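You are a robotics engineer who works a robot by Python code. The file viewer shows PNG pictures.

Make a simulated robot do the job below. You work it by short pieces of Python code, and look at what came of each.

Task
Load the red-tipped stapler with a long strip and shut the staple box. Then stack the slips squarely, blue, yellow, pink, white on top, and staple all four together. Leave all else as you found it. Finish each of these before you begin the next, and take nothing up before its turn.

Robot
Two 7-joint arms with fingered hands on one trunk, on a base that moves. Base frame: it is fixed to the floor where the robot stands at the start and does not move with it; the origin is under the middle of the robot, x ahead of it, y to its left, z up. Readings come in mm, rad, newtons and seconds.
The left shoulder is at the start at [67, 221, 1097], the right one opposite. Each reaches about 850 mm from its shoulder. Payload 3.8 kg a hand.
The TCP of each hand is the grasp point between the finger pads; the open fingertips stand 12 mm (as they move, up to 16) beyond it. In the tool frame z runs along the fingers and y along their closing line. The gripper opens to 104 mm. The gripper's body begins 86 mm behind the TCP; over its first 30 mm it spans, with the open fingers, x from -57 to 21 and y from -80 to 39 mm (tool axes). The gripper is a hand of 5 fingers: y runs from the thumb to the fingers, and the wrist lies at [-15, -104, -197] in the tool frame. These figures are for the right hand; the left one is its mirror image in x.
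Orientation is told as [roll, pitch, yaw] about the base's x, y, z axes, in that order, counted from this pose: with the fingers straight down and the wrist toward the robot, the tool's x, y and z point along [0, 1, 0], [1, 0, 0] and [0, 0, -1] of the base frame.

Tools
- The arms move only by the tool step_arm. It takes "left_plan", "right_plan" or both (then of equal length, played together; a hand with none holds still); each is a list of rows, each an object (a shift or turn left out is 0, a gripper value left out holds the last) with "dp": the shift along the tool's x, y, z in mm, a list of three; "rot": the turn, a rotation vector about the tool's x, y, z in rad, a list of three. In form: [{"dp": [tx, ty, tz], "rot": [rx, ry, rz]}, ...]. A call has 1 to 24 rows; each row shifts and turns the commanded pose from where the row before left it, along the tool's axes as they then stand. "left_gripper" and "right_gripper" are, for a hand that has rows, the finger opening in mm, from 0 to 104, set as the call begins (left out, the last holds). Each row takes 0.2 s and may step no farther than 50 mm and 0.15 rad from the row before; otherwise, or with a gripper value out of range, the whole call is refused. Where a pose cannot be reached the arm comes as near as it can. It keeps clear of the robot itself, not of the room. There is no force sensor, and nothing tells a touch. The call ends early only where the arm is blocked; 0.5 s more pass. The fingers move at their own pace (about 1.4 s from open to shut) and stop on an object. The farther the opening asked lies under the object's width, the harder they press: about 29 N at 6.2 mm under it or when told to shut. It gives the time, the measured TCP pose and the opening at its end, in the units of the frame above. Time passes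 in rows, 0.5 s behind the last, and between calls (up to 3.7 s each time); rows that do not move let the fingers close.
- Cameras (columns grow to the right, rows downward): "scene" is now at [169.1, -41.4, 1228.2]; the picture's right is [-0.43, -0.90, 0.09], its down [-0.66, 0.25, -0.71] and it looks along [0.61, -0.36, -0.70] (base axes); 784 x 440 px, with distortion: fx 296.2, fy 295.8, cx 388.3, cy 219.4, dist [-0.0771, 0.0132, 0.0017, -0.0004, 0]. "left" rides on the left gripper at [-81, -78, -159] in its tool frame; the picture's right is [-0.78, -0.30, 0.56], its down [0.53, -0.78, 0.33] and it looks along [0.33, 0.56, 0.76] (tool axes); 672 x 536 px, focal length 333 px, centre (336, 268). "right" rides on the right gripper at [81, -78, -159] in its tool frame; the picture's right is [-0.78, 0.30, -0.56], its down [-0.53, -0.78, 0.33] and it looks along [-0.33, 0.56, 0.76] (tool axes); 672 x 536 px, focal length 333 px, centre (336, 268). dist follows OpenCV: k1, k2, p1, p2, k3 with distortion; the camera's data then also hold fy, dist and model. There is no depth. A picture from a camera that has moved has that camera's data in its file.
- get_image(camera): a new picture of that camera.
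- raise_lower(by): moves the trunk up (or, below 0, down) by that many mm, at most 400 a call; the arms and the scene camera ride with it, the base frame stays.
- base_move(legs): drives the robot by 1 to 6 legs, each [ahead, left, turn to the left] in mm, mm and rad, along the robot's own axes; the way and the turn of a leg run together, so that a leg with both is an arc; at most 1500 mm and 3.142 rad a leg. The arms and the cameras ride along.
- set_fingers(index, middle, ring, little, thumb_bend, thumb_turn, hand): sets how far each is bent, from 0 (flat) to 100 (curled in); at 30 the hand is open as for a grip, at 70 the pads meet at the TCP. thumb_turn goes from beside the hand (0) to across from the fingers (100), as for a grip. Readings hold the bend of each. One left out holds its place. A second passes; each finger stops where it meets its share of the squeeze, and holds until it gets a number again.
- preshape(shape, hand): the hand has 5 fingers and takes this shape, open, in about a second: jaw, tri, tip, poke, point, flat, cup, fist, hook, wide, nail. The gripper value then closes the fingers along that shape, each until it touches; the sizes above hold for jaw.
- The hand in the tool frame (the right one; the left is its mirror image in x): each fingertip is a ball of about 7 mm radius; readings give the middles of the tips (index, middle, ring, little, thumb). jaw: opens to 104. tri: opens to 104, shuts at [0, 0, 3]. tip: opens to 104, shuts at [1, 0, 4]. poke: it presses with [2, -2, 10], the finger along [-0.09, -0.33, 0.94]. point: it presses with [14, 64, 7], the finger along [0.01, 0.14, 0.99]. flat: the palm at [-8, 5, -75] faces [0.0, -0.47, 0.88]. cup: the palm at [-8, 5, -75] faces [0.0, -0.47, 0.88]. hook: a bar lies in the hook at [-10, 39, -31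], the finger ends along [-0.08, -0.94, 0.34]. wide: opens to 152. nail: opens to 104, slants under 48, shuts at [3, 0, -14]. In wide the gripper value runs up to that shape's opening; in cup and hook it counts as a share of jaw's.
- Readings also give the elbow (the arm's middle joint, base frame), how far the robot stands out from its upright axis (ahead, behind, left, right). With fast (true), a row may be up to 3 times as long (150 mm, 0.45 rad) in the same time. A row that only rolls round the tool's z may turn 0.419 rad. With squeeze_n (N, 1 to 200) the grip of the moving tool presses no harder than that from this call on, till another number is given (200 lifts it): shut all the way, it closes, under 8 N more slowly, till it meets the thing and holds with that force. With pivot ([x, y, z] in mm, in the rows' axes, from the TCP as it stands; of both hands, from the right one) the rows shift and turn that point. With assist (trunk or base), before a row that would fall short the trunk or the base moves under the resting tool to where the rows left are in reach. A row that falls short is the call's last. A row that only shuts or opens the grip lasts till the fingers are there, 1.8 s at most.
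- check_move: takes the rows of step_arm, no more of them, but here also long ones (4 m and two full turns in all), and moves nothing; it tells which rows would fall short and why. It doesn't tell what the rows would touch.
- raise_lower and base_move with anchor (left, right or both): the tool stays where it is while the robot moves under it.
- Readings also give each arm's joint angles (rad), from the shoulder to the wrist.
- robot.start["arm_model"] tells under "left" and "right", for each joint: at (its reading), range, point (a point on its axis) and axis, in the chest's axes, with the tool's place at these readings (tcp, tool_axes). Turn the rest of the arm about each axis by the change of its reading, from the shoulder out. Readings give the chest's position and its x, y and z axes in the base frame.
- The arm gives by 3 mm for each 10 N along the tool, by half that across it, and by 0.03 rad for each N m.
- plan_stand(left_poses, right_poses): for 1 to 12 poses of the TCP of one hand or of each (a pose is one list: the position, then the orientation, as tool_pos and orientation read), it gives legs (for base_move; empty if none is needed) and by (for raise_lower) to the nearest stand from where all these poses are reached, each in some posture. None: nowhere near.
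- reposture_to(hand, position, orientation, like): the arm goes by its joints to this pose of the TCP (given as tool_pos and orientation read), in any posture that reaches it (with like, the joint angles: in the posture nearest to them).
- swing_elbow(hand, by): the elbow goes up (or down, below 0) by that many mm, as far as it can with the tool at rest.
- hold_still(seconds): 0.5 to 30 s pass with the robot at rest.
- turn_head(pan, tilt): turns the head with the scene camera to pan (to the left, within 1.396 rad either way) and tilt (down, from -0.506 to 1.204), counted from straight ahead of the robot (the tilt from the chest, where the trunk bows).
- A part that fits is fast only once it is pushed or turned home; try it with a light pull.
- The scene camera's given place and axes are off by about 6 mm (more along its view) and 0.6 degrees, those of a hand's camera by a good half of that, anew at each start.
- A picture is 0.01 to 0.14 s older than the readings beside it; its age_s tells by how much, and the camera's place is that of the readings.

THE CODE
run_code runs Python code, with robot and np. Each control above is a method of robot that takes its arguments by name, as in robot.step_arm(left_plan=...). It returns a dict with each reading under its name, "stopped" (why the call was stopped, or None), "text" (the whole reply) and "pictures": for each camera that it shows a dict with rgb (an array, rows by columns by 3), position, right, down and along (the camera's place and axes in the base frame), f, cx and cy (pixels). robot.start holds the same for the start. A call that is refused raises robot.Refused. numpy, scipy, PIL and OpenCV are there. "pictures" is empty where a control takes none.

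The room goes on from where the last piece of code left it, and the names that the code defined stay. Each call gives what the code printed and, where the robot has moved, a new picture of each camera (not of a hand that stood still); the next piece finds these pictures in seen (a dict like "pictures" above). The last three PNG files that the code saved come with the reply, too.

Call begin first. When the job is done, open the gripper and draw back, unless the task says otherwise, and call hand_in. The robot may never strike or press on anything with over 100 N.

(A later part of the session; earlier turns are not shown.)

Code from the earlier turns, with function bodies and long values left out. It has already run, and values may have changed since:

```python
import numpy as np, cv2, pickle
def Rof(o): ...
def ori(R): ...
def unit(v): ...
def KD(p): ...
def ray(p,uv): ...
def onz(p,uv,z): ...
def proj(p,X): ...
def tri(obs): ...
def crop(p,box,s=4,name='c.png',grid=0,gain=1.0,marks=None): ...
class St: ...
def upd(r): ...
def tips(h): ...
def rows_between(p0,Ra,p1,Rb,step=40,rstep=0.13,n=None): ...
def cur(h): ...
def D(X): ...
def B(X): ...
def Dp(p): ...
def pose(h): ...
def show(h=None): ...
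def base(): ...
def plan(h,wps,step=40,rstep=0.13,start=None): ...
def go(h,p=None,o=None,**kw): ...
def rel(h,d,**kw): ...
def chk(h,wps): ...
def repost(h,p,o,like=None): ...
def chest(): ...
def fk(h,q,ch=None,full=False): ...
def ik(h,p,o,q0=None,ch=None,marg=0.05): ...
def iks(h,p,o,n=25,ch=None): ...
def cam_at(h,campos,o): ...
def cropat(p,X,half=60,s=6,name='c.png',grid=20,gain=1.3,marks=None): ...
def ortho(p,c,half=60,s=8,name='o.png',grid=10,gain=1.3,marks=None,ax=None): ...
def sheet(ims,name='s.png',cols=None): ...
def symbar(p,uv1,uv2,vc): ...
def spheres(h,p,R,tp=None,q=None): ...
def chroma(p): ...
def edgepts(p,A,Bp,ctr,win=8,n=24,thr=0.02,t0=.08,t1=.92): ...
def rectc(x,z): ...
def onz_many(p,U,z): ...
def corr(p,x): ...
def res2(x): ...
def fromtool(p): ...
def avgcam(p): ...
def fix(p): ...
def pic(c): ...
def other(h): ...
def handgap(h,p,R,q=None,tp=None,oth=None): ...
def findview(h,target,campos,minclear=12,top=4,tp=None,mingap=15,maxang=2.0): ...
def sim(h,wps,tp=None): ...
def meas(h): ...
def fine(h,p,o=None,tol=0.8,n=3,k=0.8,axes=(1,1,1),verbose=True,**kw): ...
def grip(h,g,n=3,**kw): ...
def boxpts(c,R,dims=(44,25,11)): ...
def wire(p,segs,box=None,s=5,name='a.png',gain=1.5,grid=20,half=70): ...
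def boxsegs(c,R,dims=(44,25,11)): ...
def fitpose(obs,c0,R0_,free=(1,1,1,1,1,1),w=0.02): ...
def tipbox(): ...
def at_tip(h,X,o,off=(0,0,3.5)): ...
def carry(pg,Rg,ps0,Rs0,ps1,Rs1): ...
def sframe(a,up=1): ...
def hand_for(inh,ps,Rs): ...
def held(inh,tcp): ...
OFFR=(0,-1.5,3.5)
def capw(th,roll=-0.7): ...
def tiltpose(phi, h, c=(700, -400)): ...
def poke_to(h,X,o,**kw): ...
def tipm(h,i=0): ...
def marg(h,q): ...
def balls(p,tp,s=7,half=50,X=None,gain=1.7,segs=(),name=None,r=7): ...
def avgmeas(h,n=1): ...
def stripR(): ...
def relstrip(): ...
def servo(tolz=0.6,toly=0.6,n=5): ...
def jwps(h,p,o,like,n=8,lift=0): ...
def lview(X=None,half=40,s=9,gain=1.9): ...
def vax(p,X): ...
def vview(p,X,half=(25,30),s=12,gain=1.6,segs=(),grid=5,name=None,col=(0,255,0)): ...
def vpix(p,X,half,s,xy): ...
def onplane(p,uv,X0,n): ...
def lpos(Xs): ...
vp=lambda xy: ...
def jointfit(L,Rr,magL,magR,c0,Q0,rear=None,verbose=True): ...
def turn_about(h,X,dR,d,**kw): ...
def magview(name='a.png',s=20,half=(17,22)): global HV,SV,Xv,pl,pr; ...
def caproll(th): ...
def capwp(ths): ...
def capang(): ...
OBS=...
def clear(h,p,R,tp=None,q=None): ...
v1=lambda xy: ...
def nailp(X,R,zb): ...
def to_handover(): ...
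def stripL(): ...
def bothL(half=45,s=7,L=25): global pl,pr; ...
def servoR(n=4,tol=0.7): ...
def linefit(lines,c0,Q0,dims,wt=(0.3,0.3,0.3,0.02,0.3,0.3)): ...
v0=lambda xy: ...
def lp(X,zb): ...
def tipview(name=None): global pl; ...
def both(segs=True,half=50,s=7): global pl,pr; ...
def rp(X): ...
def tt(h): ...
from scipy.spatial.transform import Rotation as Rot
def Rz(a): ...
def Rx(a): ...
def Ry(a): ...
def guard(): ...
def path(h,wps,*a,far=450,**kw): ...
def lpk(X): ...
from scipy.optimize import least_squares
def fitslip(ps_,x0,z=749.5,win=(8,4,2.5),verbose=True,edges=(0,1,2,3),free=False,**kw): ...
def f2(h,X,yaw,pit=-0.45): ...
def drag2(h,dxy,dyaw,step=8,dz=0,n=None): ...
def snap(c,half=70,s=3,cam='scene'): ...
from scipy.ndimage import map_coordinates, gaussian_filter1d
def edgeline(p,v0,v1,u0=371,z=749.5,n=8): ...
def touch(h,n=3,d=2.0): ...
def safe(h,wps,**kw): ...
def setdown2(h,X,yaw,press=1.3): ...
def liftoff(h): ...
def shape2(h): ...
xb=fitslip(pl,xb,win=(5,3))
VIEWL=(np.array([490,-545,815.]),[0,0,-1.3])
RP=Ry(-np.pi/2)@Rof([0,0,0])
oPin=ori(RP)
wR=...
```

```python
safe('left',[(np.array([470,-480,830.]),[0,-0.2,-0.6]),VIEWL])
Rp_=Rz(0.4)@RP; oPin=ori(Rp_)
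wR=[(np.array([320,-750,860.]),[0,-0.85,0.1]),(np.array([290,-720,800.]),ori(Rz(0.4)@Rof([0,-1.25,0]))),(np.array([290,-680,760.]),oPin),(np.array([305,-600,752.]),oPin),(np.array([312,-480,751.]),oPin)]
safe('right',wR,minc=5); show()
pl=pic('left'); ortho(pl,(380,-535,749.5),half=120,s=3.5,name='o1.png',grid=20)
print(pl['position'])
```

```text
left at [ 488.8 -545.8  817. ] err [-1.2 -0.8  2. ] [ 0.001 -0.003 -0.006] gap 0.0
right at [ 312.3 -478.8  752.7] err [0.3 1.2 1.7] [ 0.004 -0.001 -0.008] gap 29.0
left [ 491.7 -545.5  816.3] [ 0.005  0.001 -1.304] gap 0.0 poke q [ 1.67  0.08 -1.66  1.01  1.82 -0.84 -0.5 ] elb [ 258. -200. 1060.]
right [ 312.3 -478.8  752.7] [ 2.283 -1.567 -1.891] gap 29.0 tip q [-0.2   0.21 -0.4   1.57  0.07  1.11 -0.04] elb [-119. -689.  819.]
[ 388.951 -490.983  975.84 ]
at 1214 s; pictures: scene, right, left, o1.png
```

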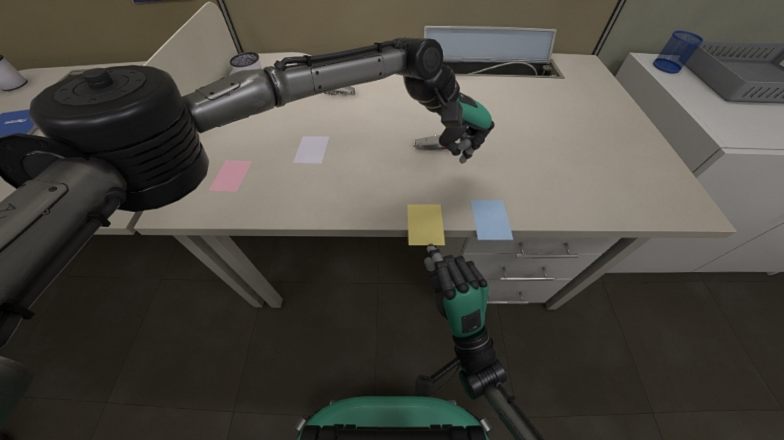

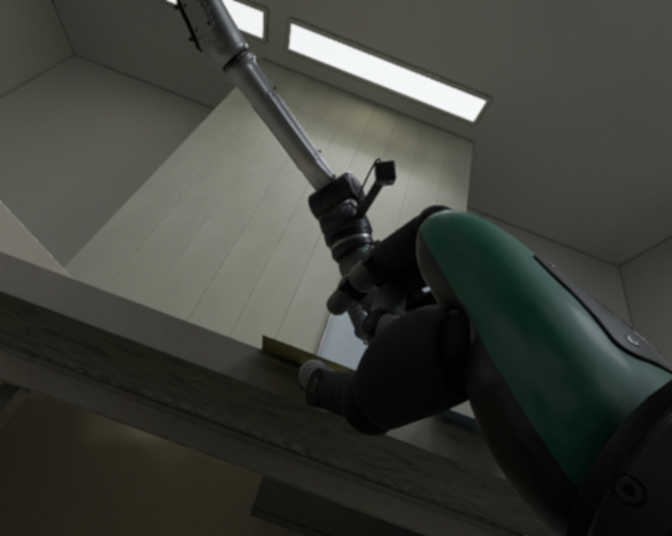

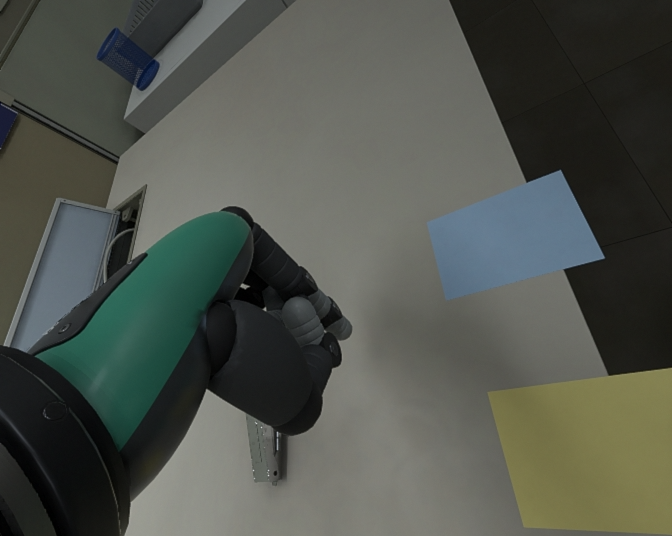

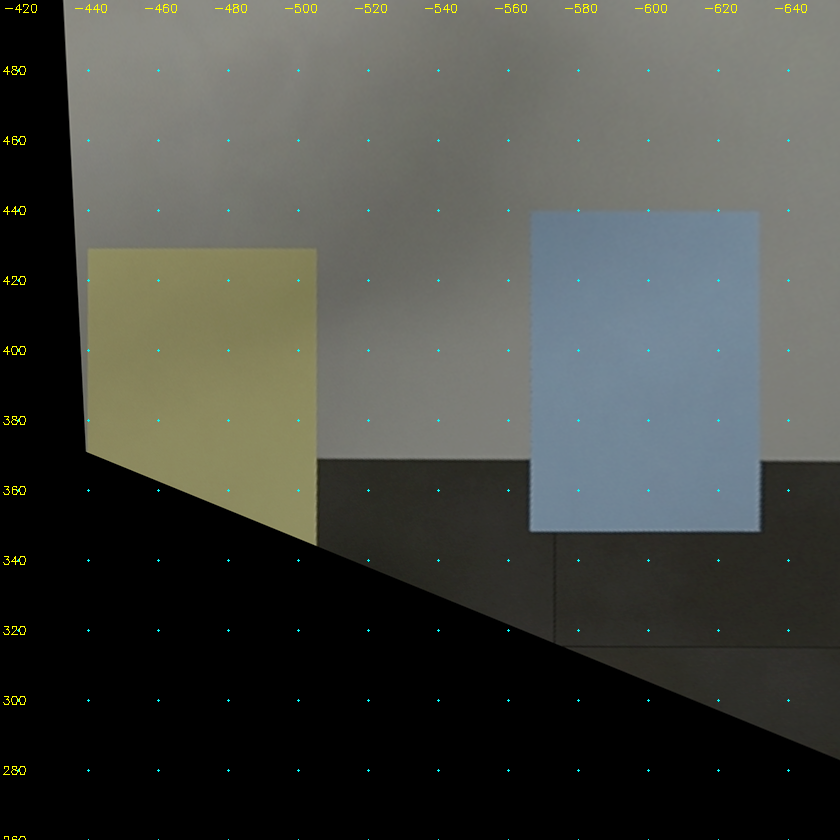

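```python
VIEWL=(np.array([455,-560,815.]),[0,0,-1.3]); safe('left',[VIEWL])
pl=pic('left'); pr=pic('right')
xy_=fitslip(pl,[383,-473,0],win=(5,3)); xb=fitslip(pl,xb,win=(5,3))
C_=rectc(xy_,749.5); print(C_, proj(pr,C_))
crop(pr,(240,290,380,430),s=6,name='c.png',grid=10,gain=2.5,marks=list(C_)+[np.array([369.3,v_,749.5]) for v_ in (-420,-440,-460)])
ortho(pl,(380,-535,749.5),half=120,s=3.5,name='o1.png',grid=20)
```

```text
left at [ 454.7 -560.5  817.8] err [-0.3 -0.5  2.8] [ 0.002 -0.009 -0.002] gap 0.0
fit [ 383.929 -473.168    0.002   91.2     65.   ] n/edge [(21, 21, -0.0), (16, 16, -0.0), (0, 0, None), (0, 0, None)]
fit [ 394.801 -599.721    0.004   91.2     65.   ] n/edge [(24, 24, 0.01), (20, 20, -0.17), (0, 0, None), (20, 20, -0.2)]
[[ 429.468 -440.584  749.5  ]
 [ 429.589 -505.584  749.5  ]
 [ 338.389 -505.753  749.5  ]
 [ 338.268 -440.753  749.5  ]] [[256.925 370.589]
 [329.63  397.929]
 [359.668 369.599]
 [259.99  331.838]]
at 1214 s; pictures: scene, left, c.png, o1.png
```

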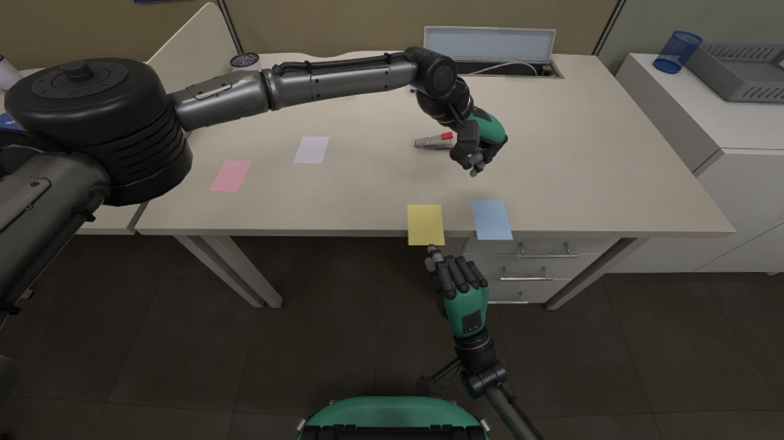

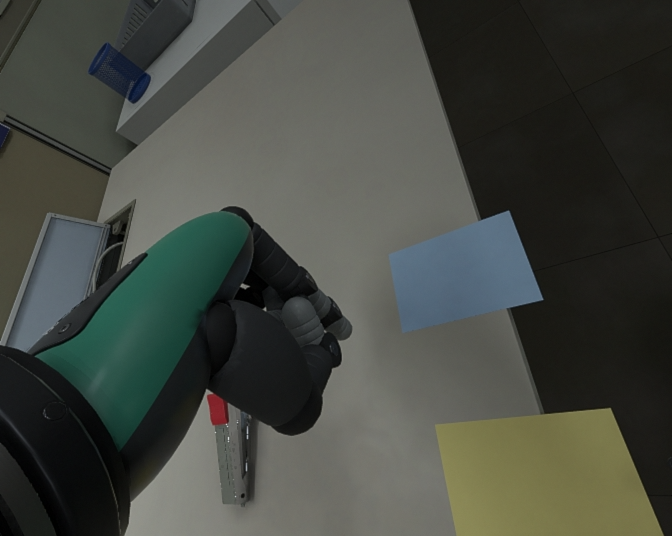

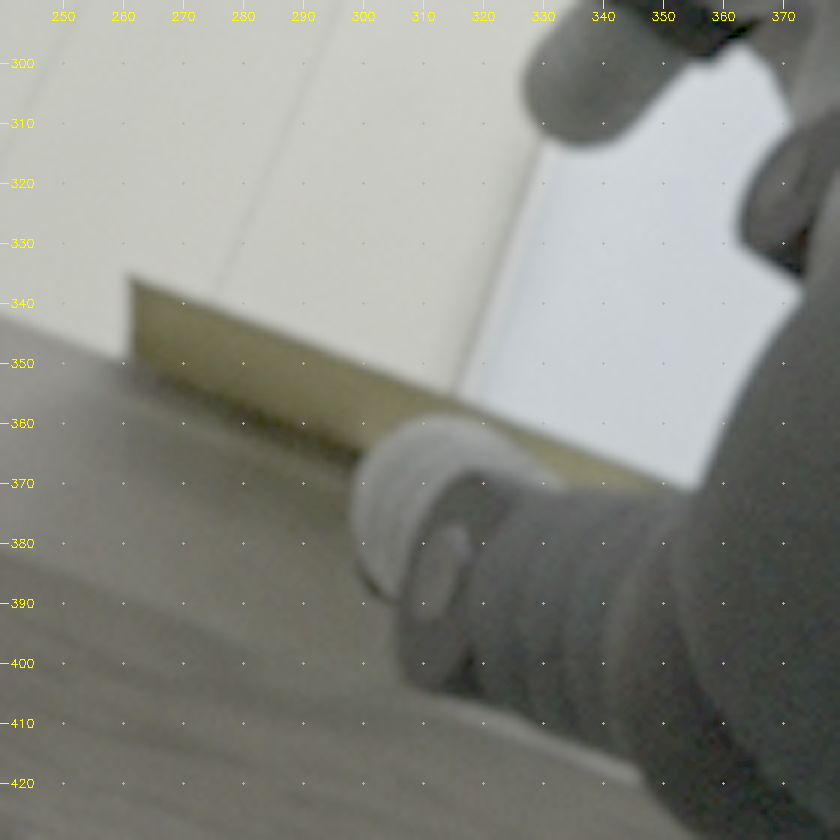

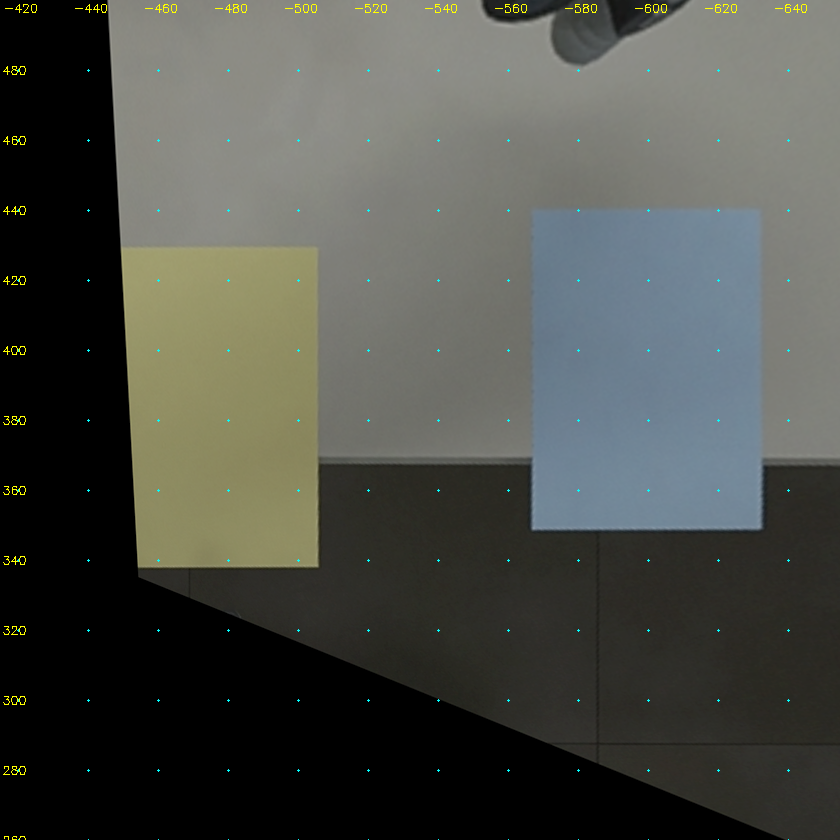

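```python
def rayv(p,uv,XY):
    o_=p['position']; d=onz(p,uv,o_[2]+100)-o_ if onz(p,uv,o_[2]+100) is not None else None
    t=np.dot(np.array(XY)-o_[:2],d[:2])/np.dot(d[:2],d[:2]); return o_+t*d
print(rayv(pr,(261,335.3),C_[3][:2]), rayv(pr,(261.5,351),(369.6,-440.7)))
def pinchpose(X,R=None):
    R=Rp_ if R is None else R
    return np.array(X,float)-R@OFFR, ori(R)
go('right',*pinchpose([330,-478,748.2]),step=10)
fine('right',*pinchpose([346.5,-474,748.2]),tol=0.6,n=4)
grip('right',10,n=3,squeeze_n=200)
print(tips('right')[[0,4]])
pl=pic('left'); pr=pic('right')
crop(pr,(260,280,400,420),s=6,name='c.png',grid=0,gain=2.5)
ortho(pl,(370,-490,749.5),half=60,s=7,name='o1.png',grid=10)
```

```text
[ 338.438 -442.172  747.772] [ 369.85  -443.244  748.36 ]
right at [ 326.6 -479.9  751.4] err [-0.2 -0.6  1.7] [ 0.006 -0.001 -0.004] gap 29.0
right fine [ 343.5 -475.8  750.1] err [ 0.2 -0.4  0.4] [ 0.007 -0.002 -0.005] it 4 cmd [ 342.5 -475.3  749.9]
right gap 8.8 idx [0.6, 11.9, 4.2] thumb [0.8, -12.6, 2.9] pos [ 343.1 -476.3  750.4]
[[ 346.757 -474.173  762.311]
 [ 345.503 -474.401  737.809]]
at 1220 s; pictures: scene, right, c.png, o1.png
```

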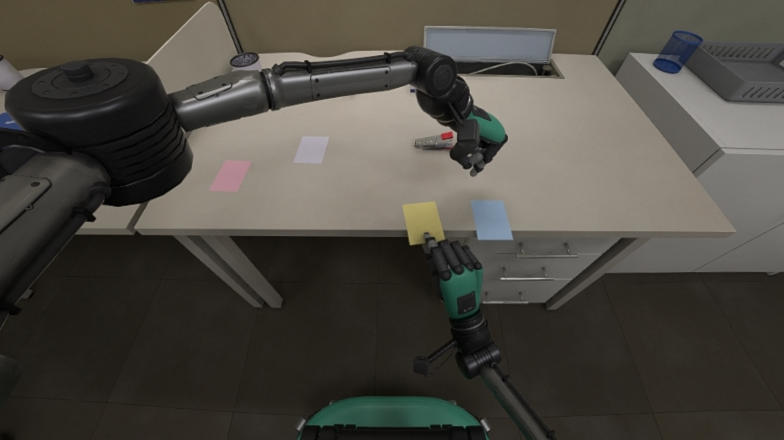

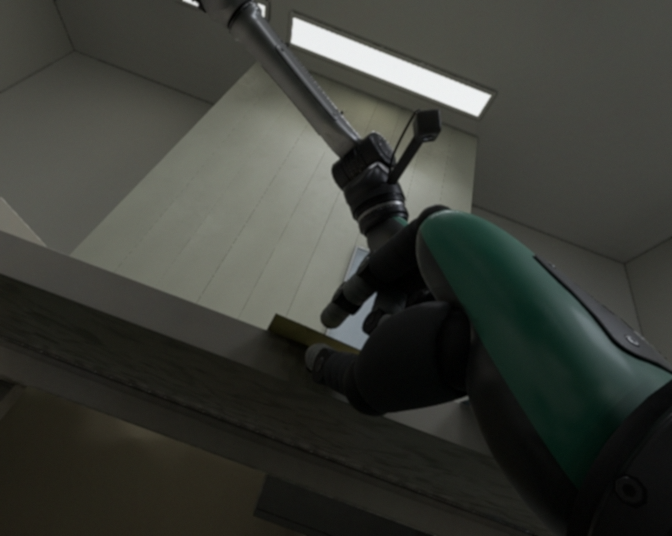

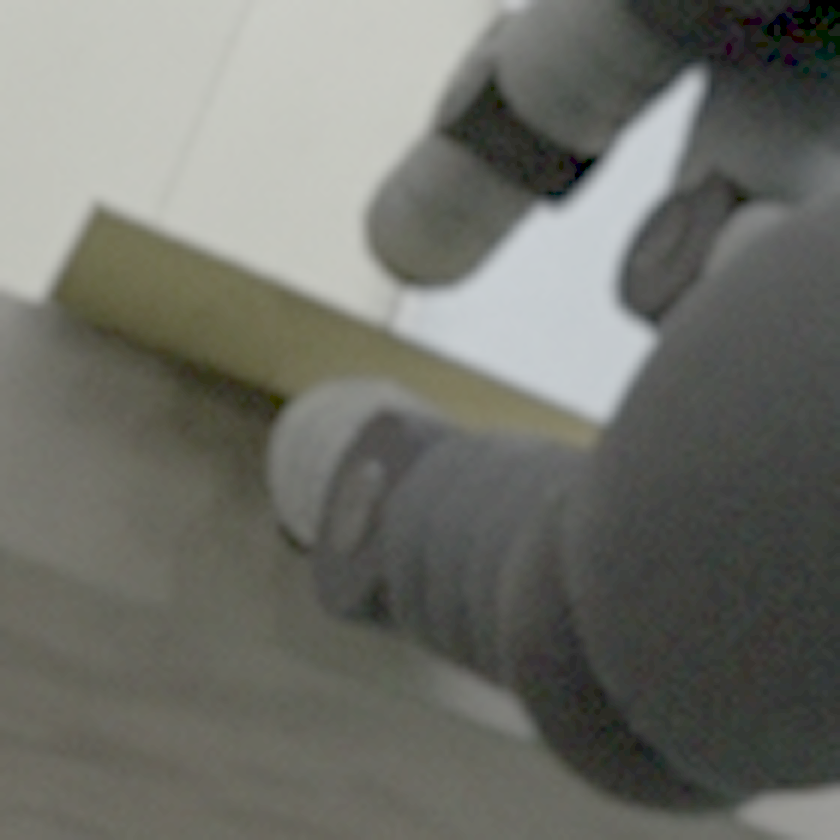

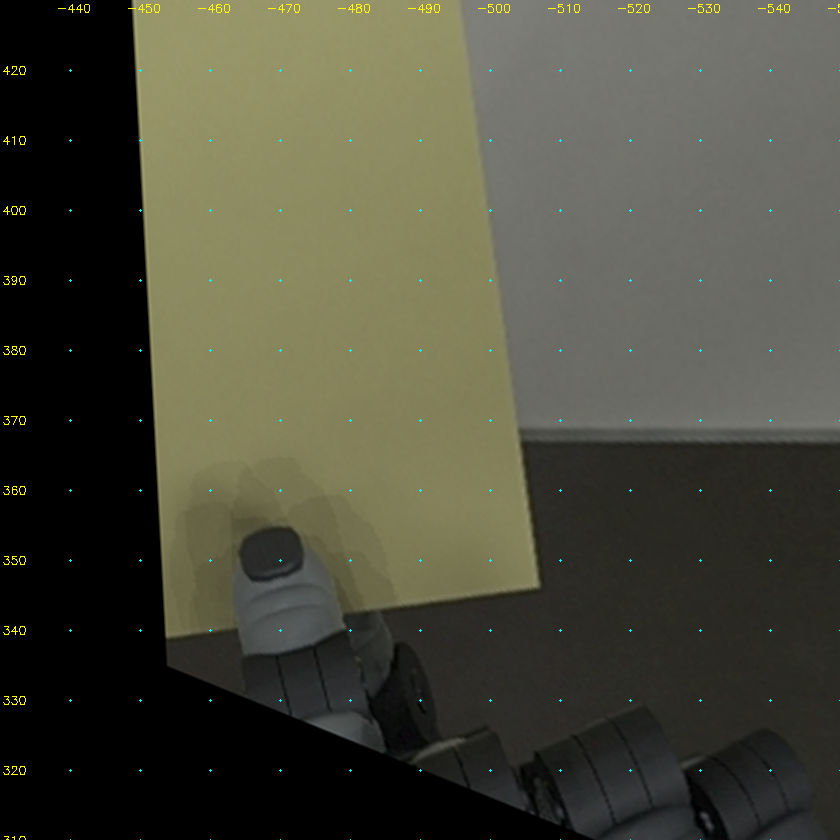

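```python
def fit2(p,x0,z=749.5,win=(3,1.5),col=None,edges=(0,1,2,3),verbose=True,rng=None,free=False,ret=False):
    """slip fit from colour profiles sampled on the plane z; the edge is where the colour leaves the slip's own colour"""
    im=p['rgb'].astype(float); H_,W_=im.shape[:2]
    x=np.array(list(x0[:3])+[91.2,65.0],float)
    def samp(X):
        uv=np.array(proj(p,X)).reshape(-1,2); ok_=(uv[:,0]>1)&(uv[:,0]<W_-2)&(uv[:,1]>1)&(uv[:,1]<H_-2)
        return np.stack([map_coordinates(im[:,:,c],[uv[:,1],uv[:,0]],order=1) for c in range(3)],1),ok_
    for wn in win:
        C=rectc(x,z); E=[];P=[]
        for e in edges:
            A_,B_=C[e],C[(e+1)%4]; d=unit(B_-A_); n_=np.array([-d[1],d[0],0.]); 
            if np.dot(n_,A_-np.r_[x[:2],z])<0: n_=-n_
            t0_,t1_=(rng or {}).get(e,(0.05,0.95))
            ss=np.arange(-wn-1.5,wn+1.5,0.1)
            for t in np.linspace(t0_,t1_,24):
                pr_=0; okk=True
                for da in (-0.8,0,0.8):
                    c,ok_=samp(A_+t*(B_-A_)+da*d+ss[:,None]*n_); pr_=pr_+c/3; okk&=ok_.all()
                if not okk: continue
                ci=pr_[:8].mean(0)
                if col is not None and np.linalg.norm(ci/ci.sum()-np.array(col)/sum(col))>0.022: continue
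                dd=np.linalg.norm(gaussian_filter1d(pr_,4,axis=0,order=1,mode='nearest'),axis=1); dd[:10]=0; dd[-10:]=0
                if dd.max()<0.5: continue
                pk=[i for i in range(1,len(dd)-1) if dd[i]>=dd[i-1] and dd[i]>dd[i+1] and dd[i]>max(0.5,0.3*dd.max())]
                if not pk: continue
                i=pk[0]; E.append(e); P.append((A_+t*(B_-A_)+ss[i]*n_)[:2])
        E=np.array(E,int);P=np.array(P)
        if len(E)<6: print('fit2: too few points'); return x
        def res(y):
            C=rectc(np.r_[y,x[len(y):]],z)[:,:2]; A_=C[E]; d=C[(E+1)%4]-A_; d/=np.linalg.norm(d,axis=1)[:,None]
            return np.r_[(P-A_)[:,0]*d[:,1]-(P-A_)[:,1]*d[:,0],0.01*(y[:2]-x[:2])]
        s_=least_squares(res,x[:5 if free else 3],loss='cauchy',f_scale=0.3); x[:len(s_.x)]=s_.x
    r_=res(s_.x)[:-2]
    if verbose: print('fit2',x[:5 if free else 3].round(3),[(int((E==e).sum()),int(((E==e)&(np.abs(r_)<0.6)).sum()),round(float(np.median(r_[E==e])),2) if (E==e).any() else None) for e in range(4)])
    return (x,E,P) if ret else x
def colat(p,X):
    uv=np.array(proj(p,np.array(X,float))).reshape(2).astype(int); return p['rgb'][uv[1]-3:uv[1]+4,uv[0]-3:uv[0]+4].reshape(-1,3).mean(0)
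COL={'yellow':colat(pl,(390,-475,749.5)),'blue':colat(pl,(400,-600,749.5))}; print(COL)
xy_=fit2(pl,[386.9,-468.7,0.133],col=COL['yellow']); xb=fit2(pl,xb,col=COL['blue'],free=True)
p_,R_=pose('right')
fine('right',p_+[3.0,1.0,-1.2],oPin,tol=0.6,n=3)
for g_ in (5,):
    grip('right',g_,n=3,squeeze_n=3); pl=pic('left'); fit2(pl,xy_,col=COL['yellow'])
grip('right',0,n=3,squeeze_n=3); pl=pic('left'); xy_=fit2(pl,xy_,col=COL['yellow'])
print(tips('right')[[0,4]])
pr=pic('right')
crop(pr,(260,280,400,420),s=6,name='c.png',grid=0,gain=2.5)
ortho(pl,(385,-490,749.5),half=60,s=7,name='o1.png',grid=10)
```

```text
{'yellow': array([115.857, 113.224,  70.939]), 'blue': array([ 80.531,  99.429, 116.327])}
fit2 [ 387.112 -468.632    0.135] [(17, 17, -0.11), (24, 24, 0.0), (13, 13, -0.09), (0, 0, None)]
fit2 [ 393.881 -598.953    0.003   91.482   65.313] [(24, 24, -0.0), (24, 24, 0.0), (24, 24, -0.0), (24, 24, -0.01)]
right fine [ 346.3 -475.   749.4] err [0.1 0.3 0.2] [ 0.005 -0.002 -0.004] it 1 cmd [ 344.6 -474.9  749.2]
right gap 6.3 idx [1.1, 9.3, 3.2] thumb [0.5, -10.0, 2.5] pos [ 345.3 -474.9  749.5]
fit2 [ 387.703 -468.575    0.132] [(17, 17, -0.09), (24, 24, 0.0), (14, 14, -0.11), (0, 0, None)]
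right gap 0.0 idx [1.6, 6.4, 4.4] thumb [-0.1, -5.4, 4.4] pos [ 345.3 -474.9  749.5]
fit2 [ 390.848 -470.119    0.081] [(18, 18, -0.06), (24, 24, 0.02), (14, 14, -0.19), (0, 0, None)]
[[ 348.759 -471.713  755.911]
 [ 349.426 -473.248  744.107]]
at 1224 s; pictures: scene, right, c.png, o1.png
```

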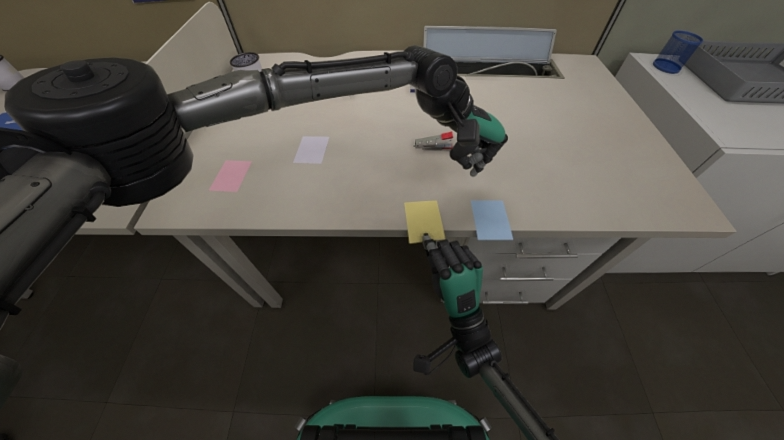

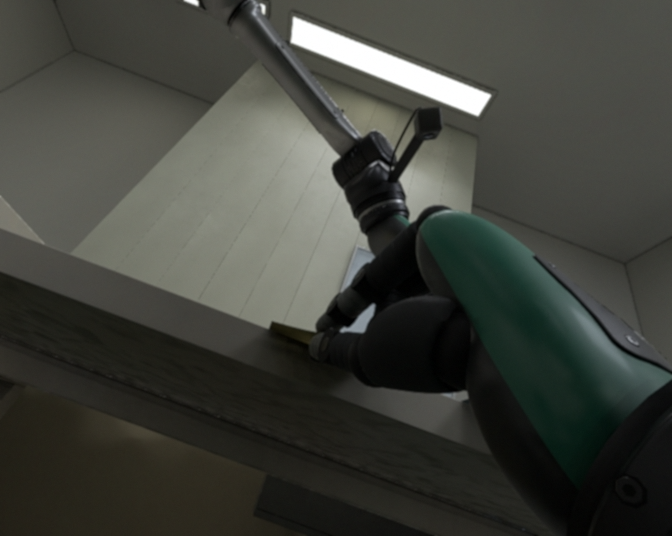

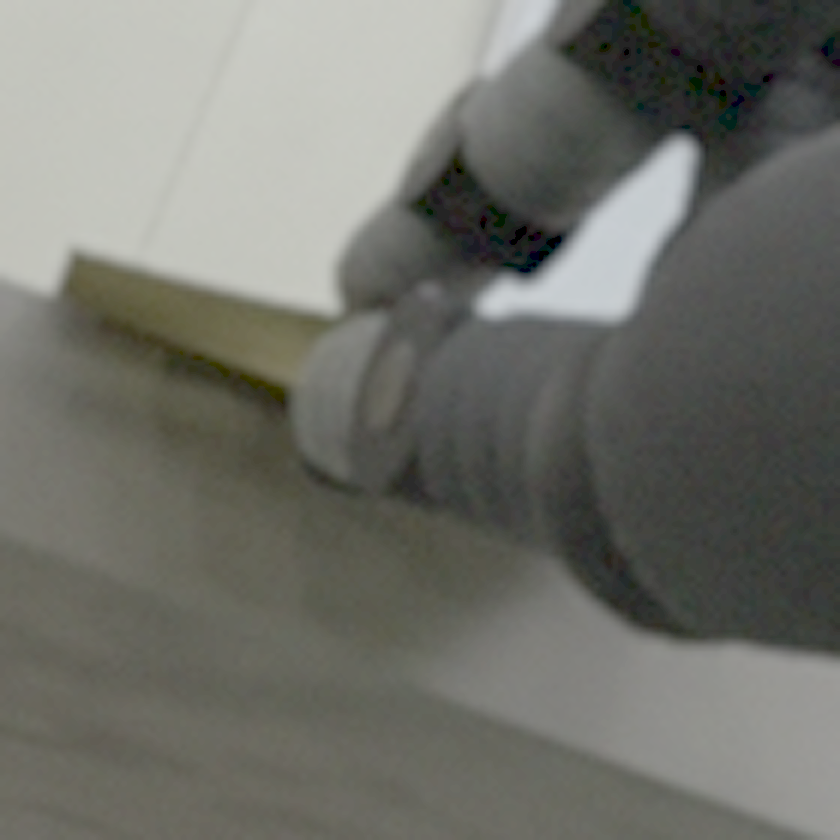

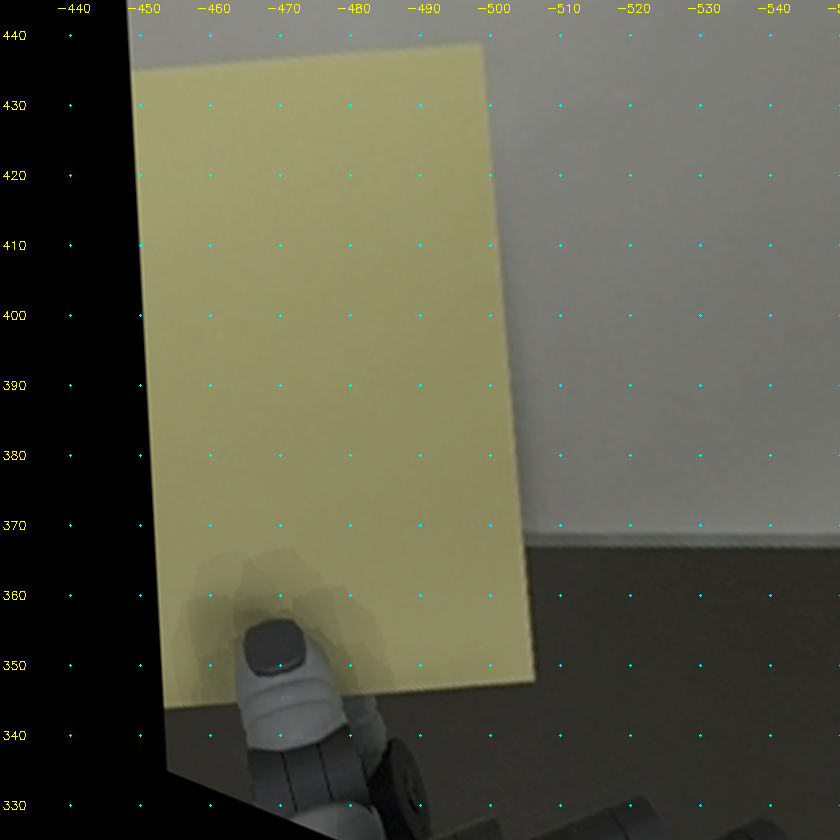

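```python
def fit3(p,x0,col,z=749.5,edges=(0,1,2,3),rng=None,verbose=True,size=(91.4,65.25),win=(4,2)):
    """6-dof flat-rectangle fit in one picture; returns centre, rotation"""
    im=p['rgb'].astype(float); H_,W_=im.shape[:2]
    y=np.array(x0,float) if len(x0)==6 else np.array([x0[0],x0[1],z,x0[2],0,0])
    def corners(y):
        R_=Rz(y[3])@Ry(y[4])@Rx(y[5]); a,b=size[0]/2,size[1]/2
        return y[:3]+np.array([[a,b,0],[a,-b,0],[-a,-b,0],[-a,b,0]])@R_.T
    def samp(X):
        uv=np.array(proj(p,X)).reshape(-1,2); ok_=(uv[:,0]>1)&(uv[:,0]<W_-2)&(uv[:,1]>1)&(uv[:,1]<H_-2)
        return np.stack([map_coordinates(im[:,:,c],[uv[:,1],uv[:,0]],order=1) for c in range(3)],1),ok_
    for wn in win:
        C=corners(y); E=[];P=[]
        for e in edges:
            A_,B_=C[e],C[(e+1)%4]; d=unit(B_-A_); n_=unit((A_+B_)/2-y[:3])
            t0_,t1_=(rng or {}).get(e,(0.04,0.96)); ss=np.arange(-wn-1.5,wn+1.5,0.1)
            for t in np.linspace(t0_,t1_,24):
                pr_=0; okk=True
                for da in (-0.8,0,0.8):
                    c,ok_=samp(A_+t*(B_-A_)+da*d+ss[:,None]*n_); pr_=pr_+c/3; okk&=ok_.all()
                if not okk: continue
                ci=pr_[:8].mean(0)
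                if np.linalg.norm(ci/ci.sum()-np.array(col)/sum(col))>0.025: continue
                dd=np.linalg.norm(gaussian_filter1d(pr_,4,axis=0,order=1,mode='nearest'),axis=1); dd[:10]=0; dd[-10:]=0
                pk=[i for i in range(1,len(dd)-1) if dd[i]>=dd[i-1] and dd[i]>dd[i+1] and dd[i]>max(0.5,0.3*dd.max())]
                if not pk: continue
                E.append(e); P.append(unit(A_+t*(B_-A_)+ss[pk[0]]*n_-p['position']))
        E=np.array(E,int);P=np.array(P); y0=y.copy()
        def res(y):
            C=corners(y); A_=C[E]; d=C[(E+1)%4]-A_; m=np.cross(P,d); m/=np.linalg.norm(m,axis=1)[:,None]
            return np.r_[((A_-p['position'])*m).sum(1),0.01*(y-y0)]
        y=least_squares(res,y,loss='cauchy',f_scale=0.3).x
    r_=res(y)[:-6]
    if verbose: print('fit3',y.round(3),'corner z',corners(y)[:,2].round(1),[(int((E==e).sum()),int(((E==e)&(np.abs(r_)<0.4)).sum())) for e in range(4)],'rms',np.sqrt(np.mean(r_[np.abs(r_)<0.6]**2)).round(2))
    return y,corners(y)
rel('right',[0,0,5],step=2.5); rel('right',[0,-30,0],step=8)
pl=pic('left'); pr=pic('right')
yb3,_=fit3(pl,xb[:3],COL['blue'])
yy3,Cy=fit3(pl,[xy_[0],xy_[1]-30,xy_[2]],COL['yellow'],z=754.5,win=(8,4,2))
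crop(pr,(240,270,400,420),s=5,name='c.png',grid=0,gain=2.5)
ortho(pl,(385,-540,749.5),half=100,s=4.2,name='o1.png',grid=10)
print(tips('right')[[0,4]])
```

```text
right at [ 346.  -475.6  752.9] err [ 1.3 -0.7 -1.3] [ 0.005 -0.001 -0.002] gap 0.0
right at [ 345.5 -505.2  754.5] err [ 0.8 -0.3  0.3] [ 0.003 -0.001 -0.001] gap 0.0
fit3 [ 393.897 -598.791  749.745    0.002    0.003    0.001] corner z [749.6 749.6 749.8 749.9] [(24, 24), (24, 24), (24, 24), (24, 24)] rms 0.09
fit3 [ 390.401 -500.632  752.281    0.073    0.016   -0.047] corner z [750.  753.1 754.6 751.5] [(24, 24), (24, 24), (18, 18), (24, 21)] rms 0.13
[[ 348.896 -502.015  760.911]
 [ 349.564 -503.55   749.107]]
at 1226 s; pictures: scene, right, c.png, o1.png
```

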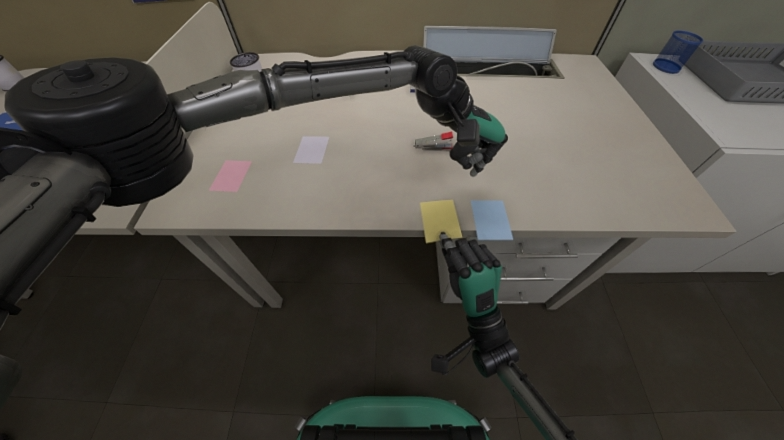

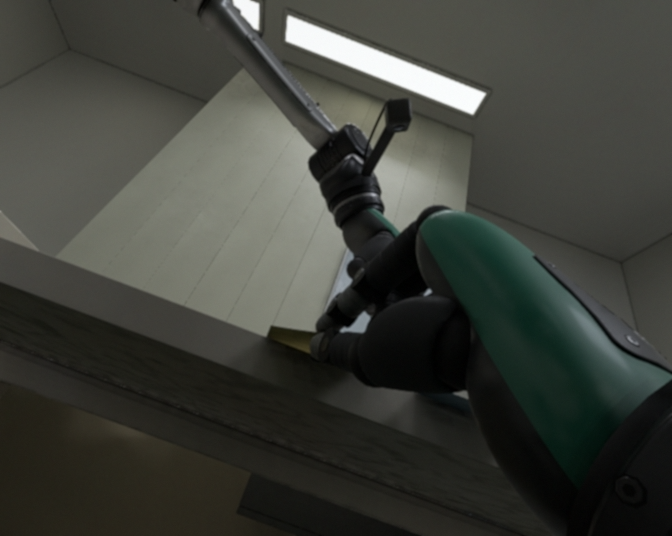

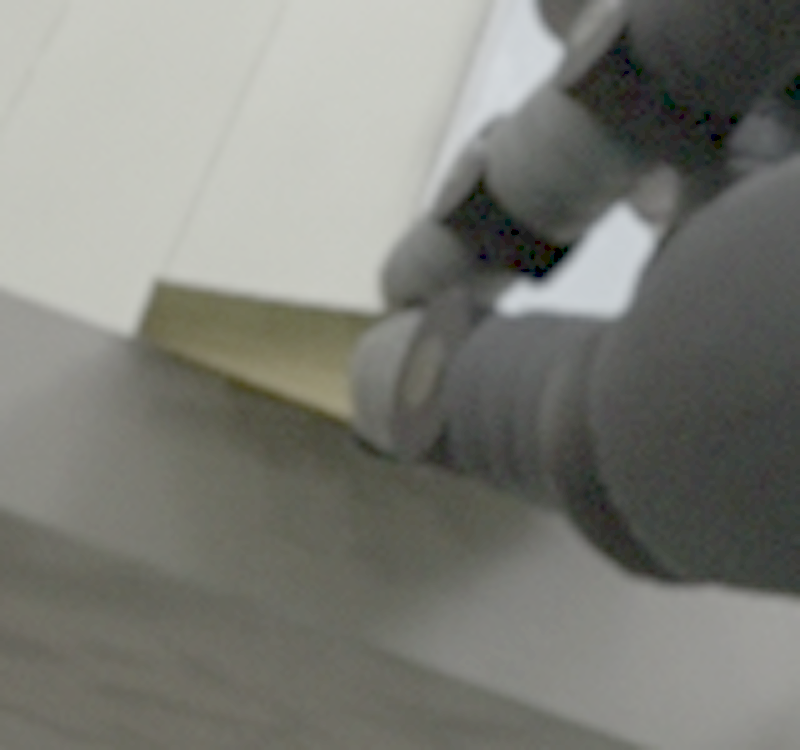

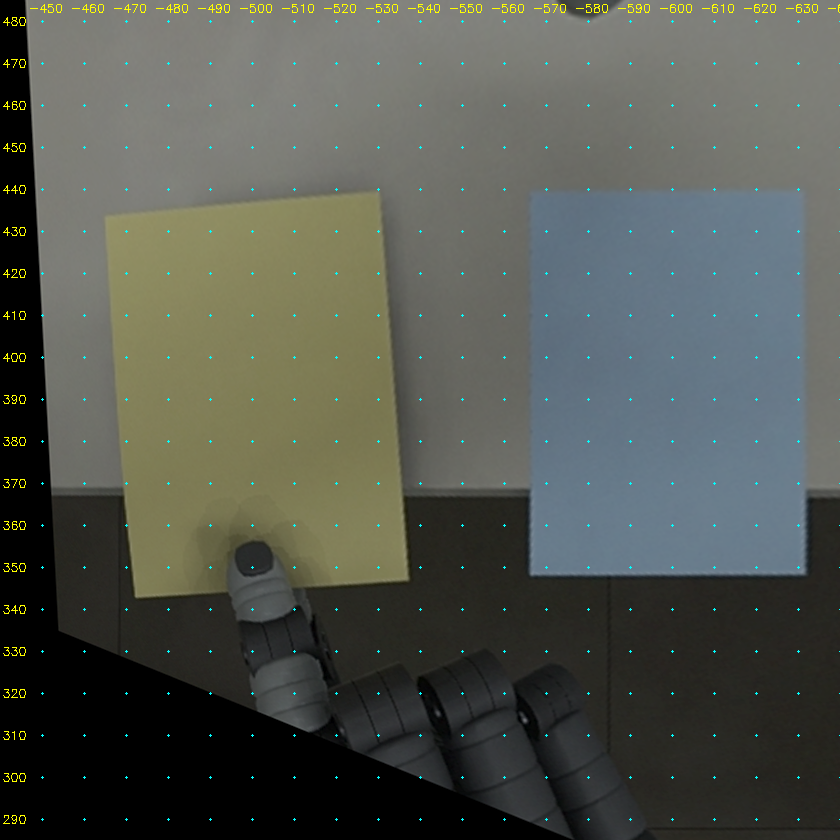

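```python
def turnR(dR,d=(0,0,0),h='right',off=None,n=None,**kw):
    off=OFFR if off is None else off
    pc,Rc=cur(h); X_=pc+Rc@off; rv=Rot.from_matrix(dR).as_rotvec()
    n=n or int(np.ceil(max(np.linalg.norm(rv)/0.05,np.linalg.norm(d)/4,1)))
    wps=[]
    for i in range(1,n+1):
        t=i/n; R_=Rot.from_rotvec(rv*t).as_matrix()@Rc; wps.append((X_+t*np.array(d,float)-R_@off,ori(R_)))
    path(h,wps,**kw)
turnR(Rz(-0.07)@Rx(0.15),(0,0,8))
pl=pic('left'); pr=pic('right'); psn=pic('scene')
yy3,Cy=fit3(pl,[yy3[0],yy3[1]-3,757,0,0.05,0],COL['yellow'],win=(8,4,2))
crop(pr,(240,270,400,420),s=5,name='c.png',grid=0,gain=2.5)
ortho(pl,(385,-540,749.5),half=100,s=4.2,name='o1.png',grid=10)
cropat(psn,(390,-540,750),half=60,s=7,name='c2.png',grid=0)
```

```text
right at [ 346.2 -505.6  762.9] err [ 1.7 -0.7  0.9] [0.001 0.001 0.   ] gap 0.0
fit3 [ 390.074 -503.763  758.619    0.001    0.176   -0.007] corner z [750.4 750.8 766.9 766.4] [(24, 24), (24, 23), (19, 19), (24, 23)] rms 0.12
at 1228 s; pictures: scene, right, c.png, o1.png, c2.png
```

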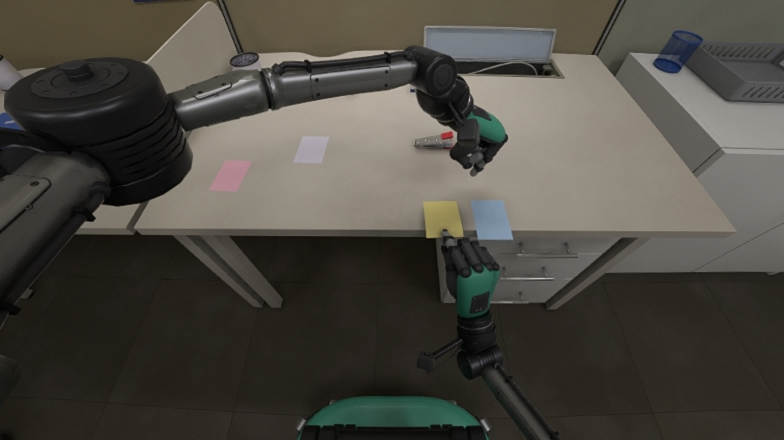

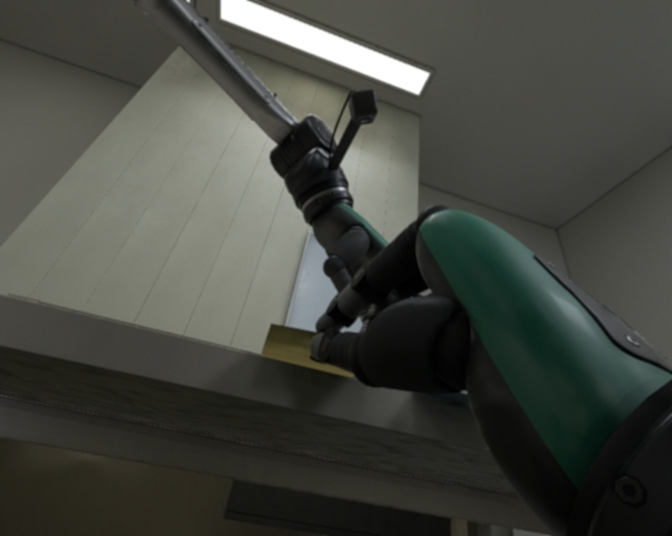

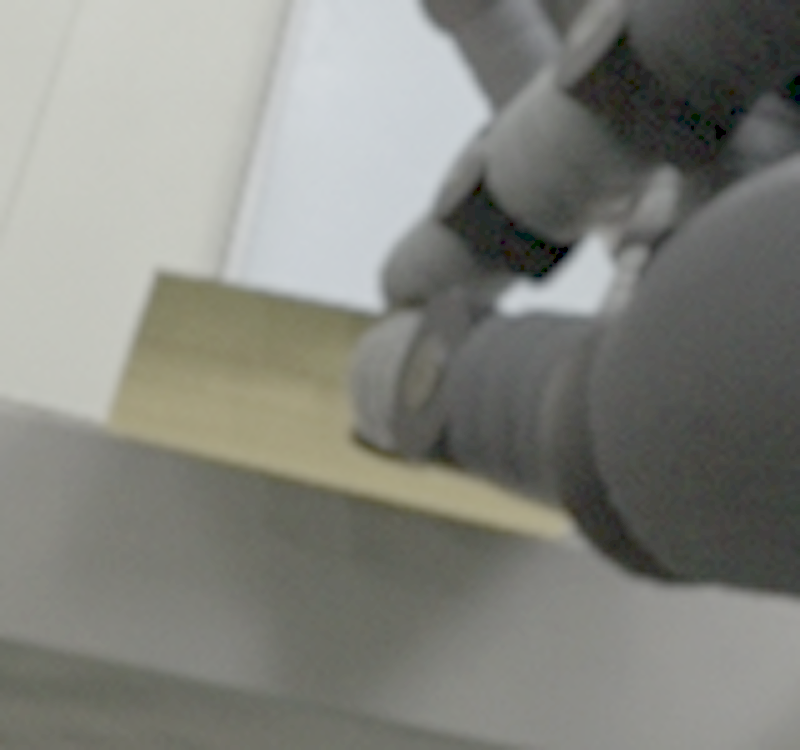

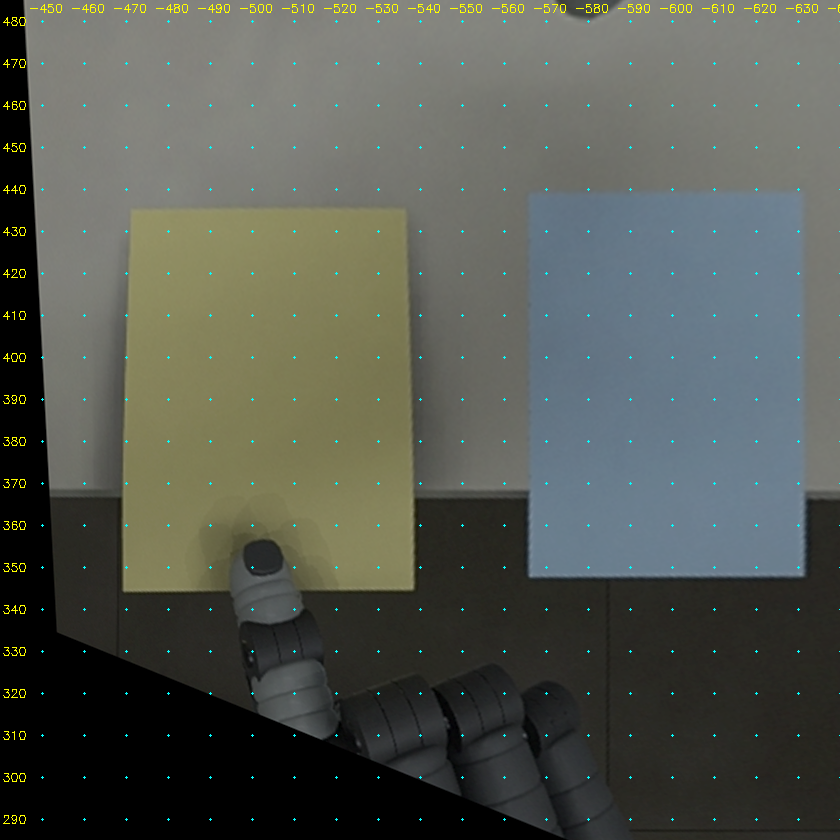

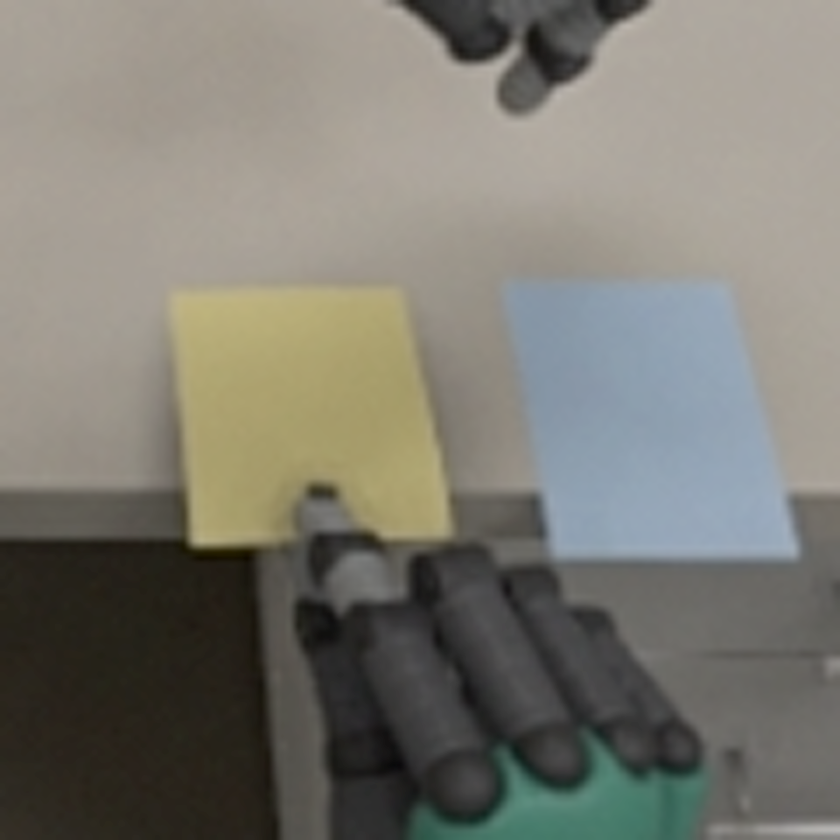

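```python
turnR(Ry(-0.22),(0,-8,4))
pl=pic('left'); pr=pic('right'); psn=pic('scene')
yy3,Cy=fit3(pl,[yy3[0],yy3[1]-8,768,0,0.02,0],COL['yellow'],win=(8,4,2))
crop(pr,(220,250,400,420),s=4,name='c.png',grid=0,gain=2.5)
ortho(pl,(385,-540,749.5),half=100,s=4.2,name='o1.png',grid=10)
cropat(psn,(390,-540,750),half=60,s=7,name='c2.png',grid=0)
```

```text
right at [ 344.  -513.3  765.7] err [-0.3 -0.4  0.5] [ 0.001  0.001 -0.   ] gap 0.0
fit3 [ 389.027 -511.028  766.155   -0.03     0.216   -0.102] corner z [753.1 759.6 779.2 772.7] [(24, 24), (24, 22), (18, 18), (24, 19)] rms 0.16
at 1229 s; pictures: scene, right, c.png, o1.png, c2.png
```

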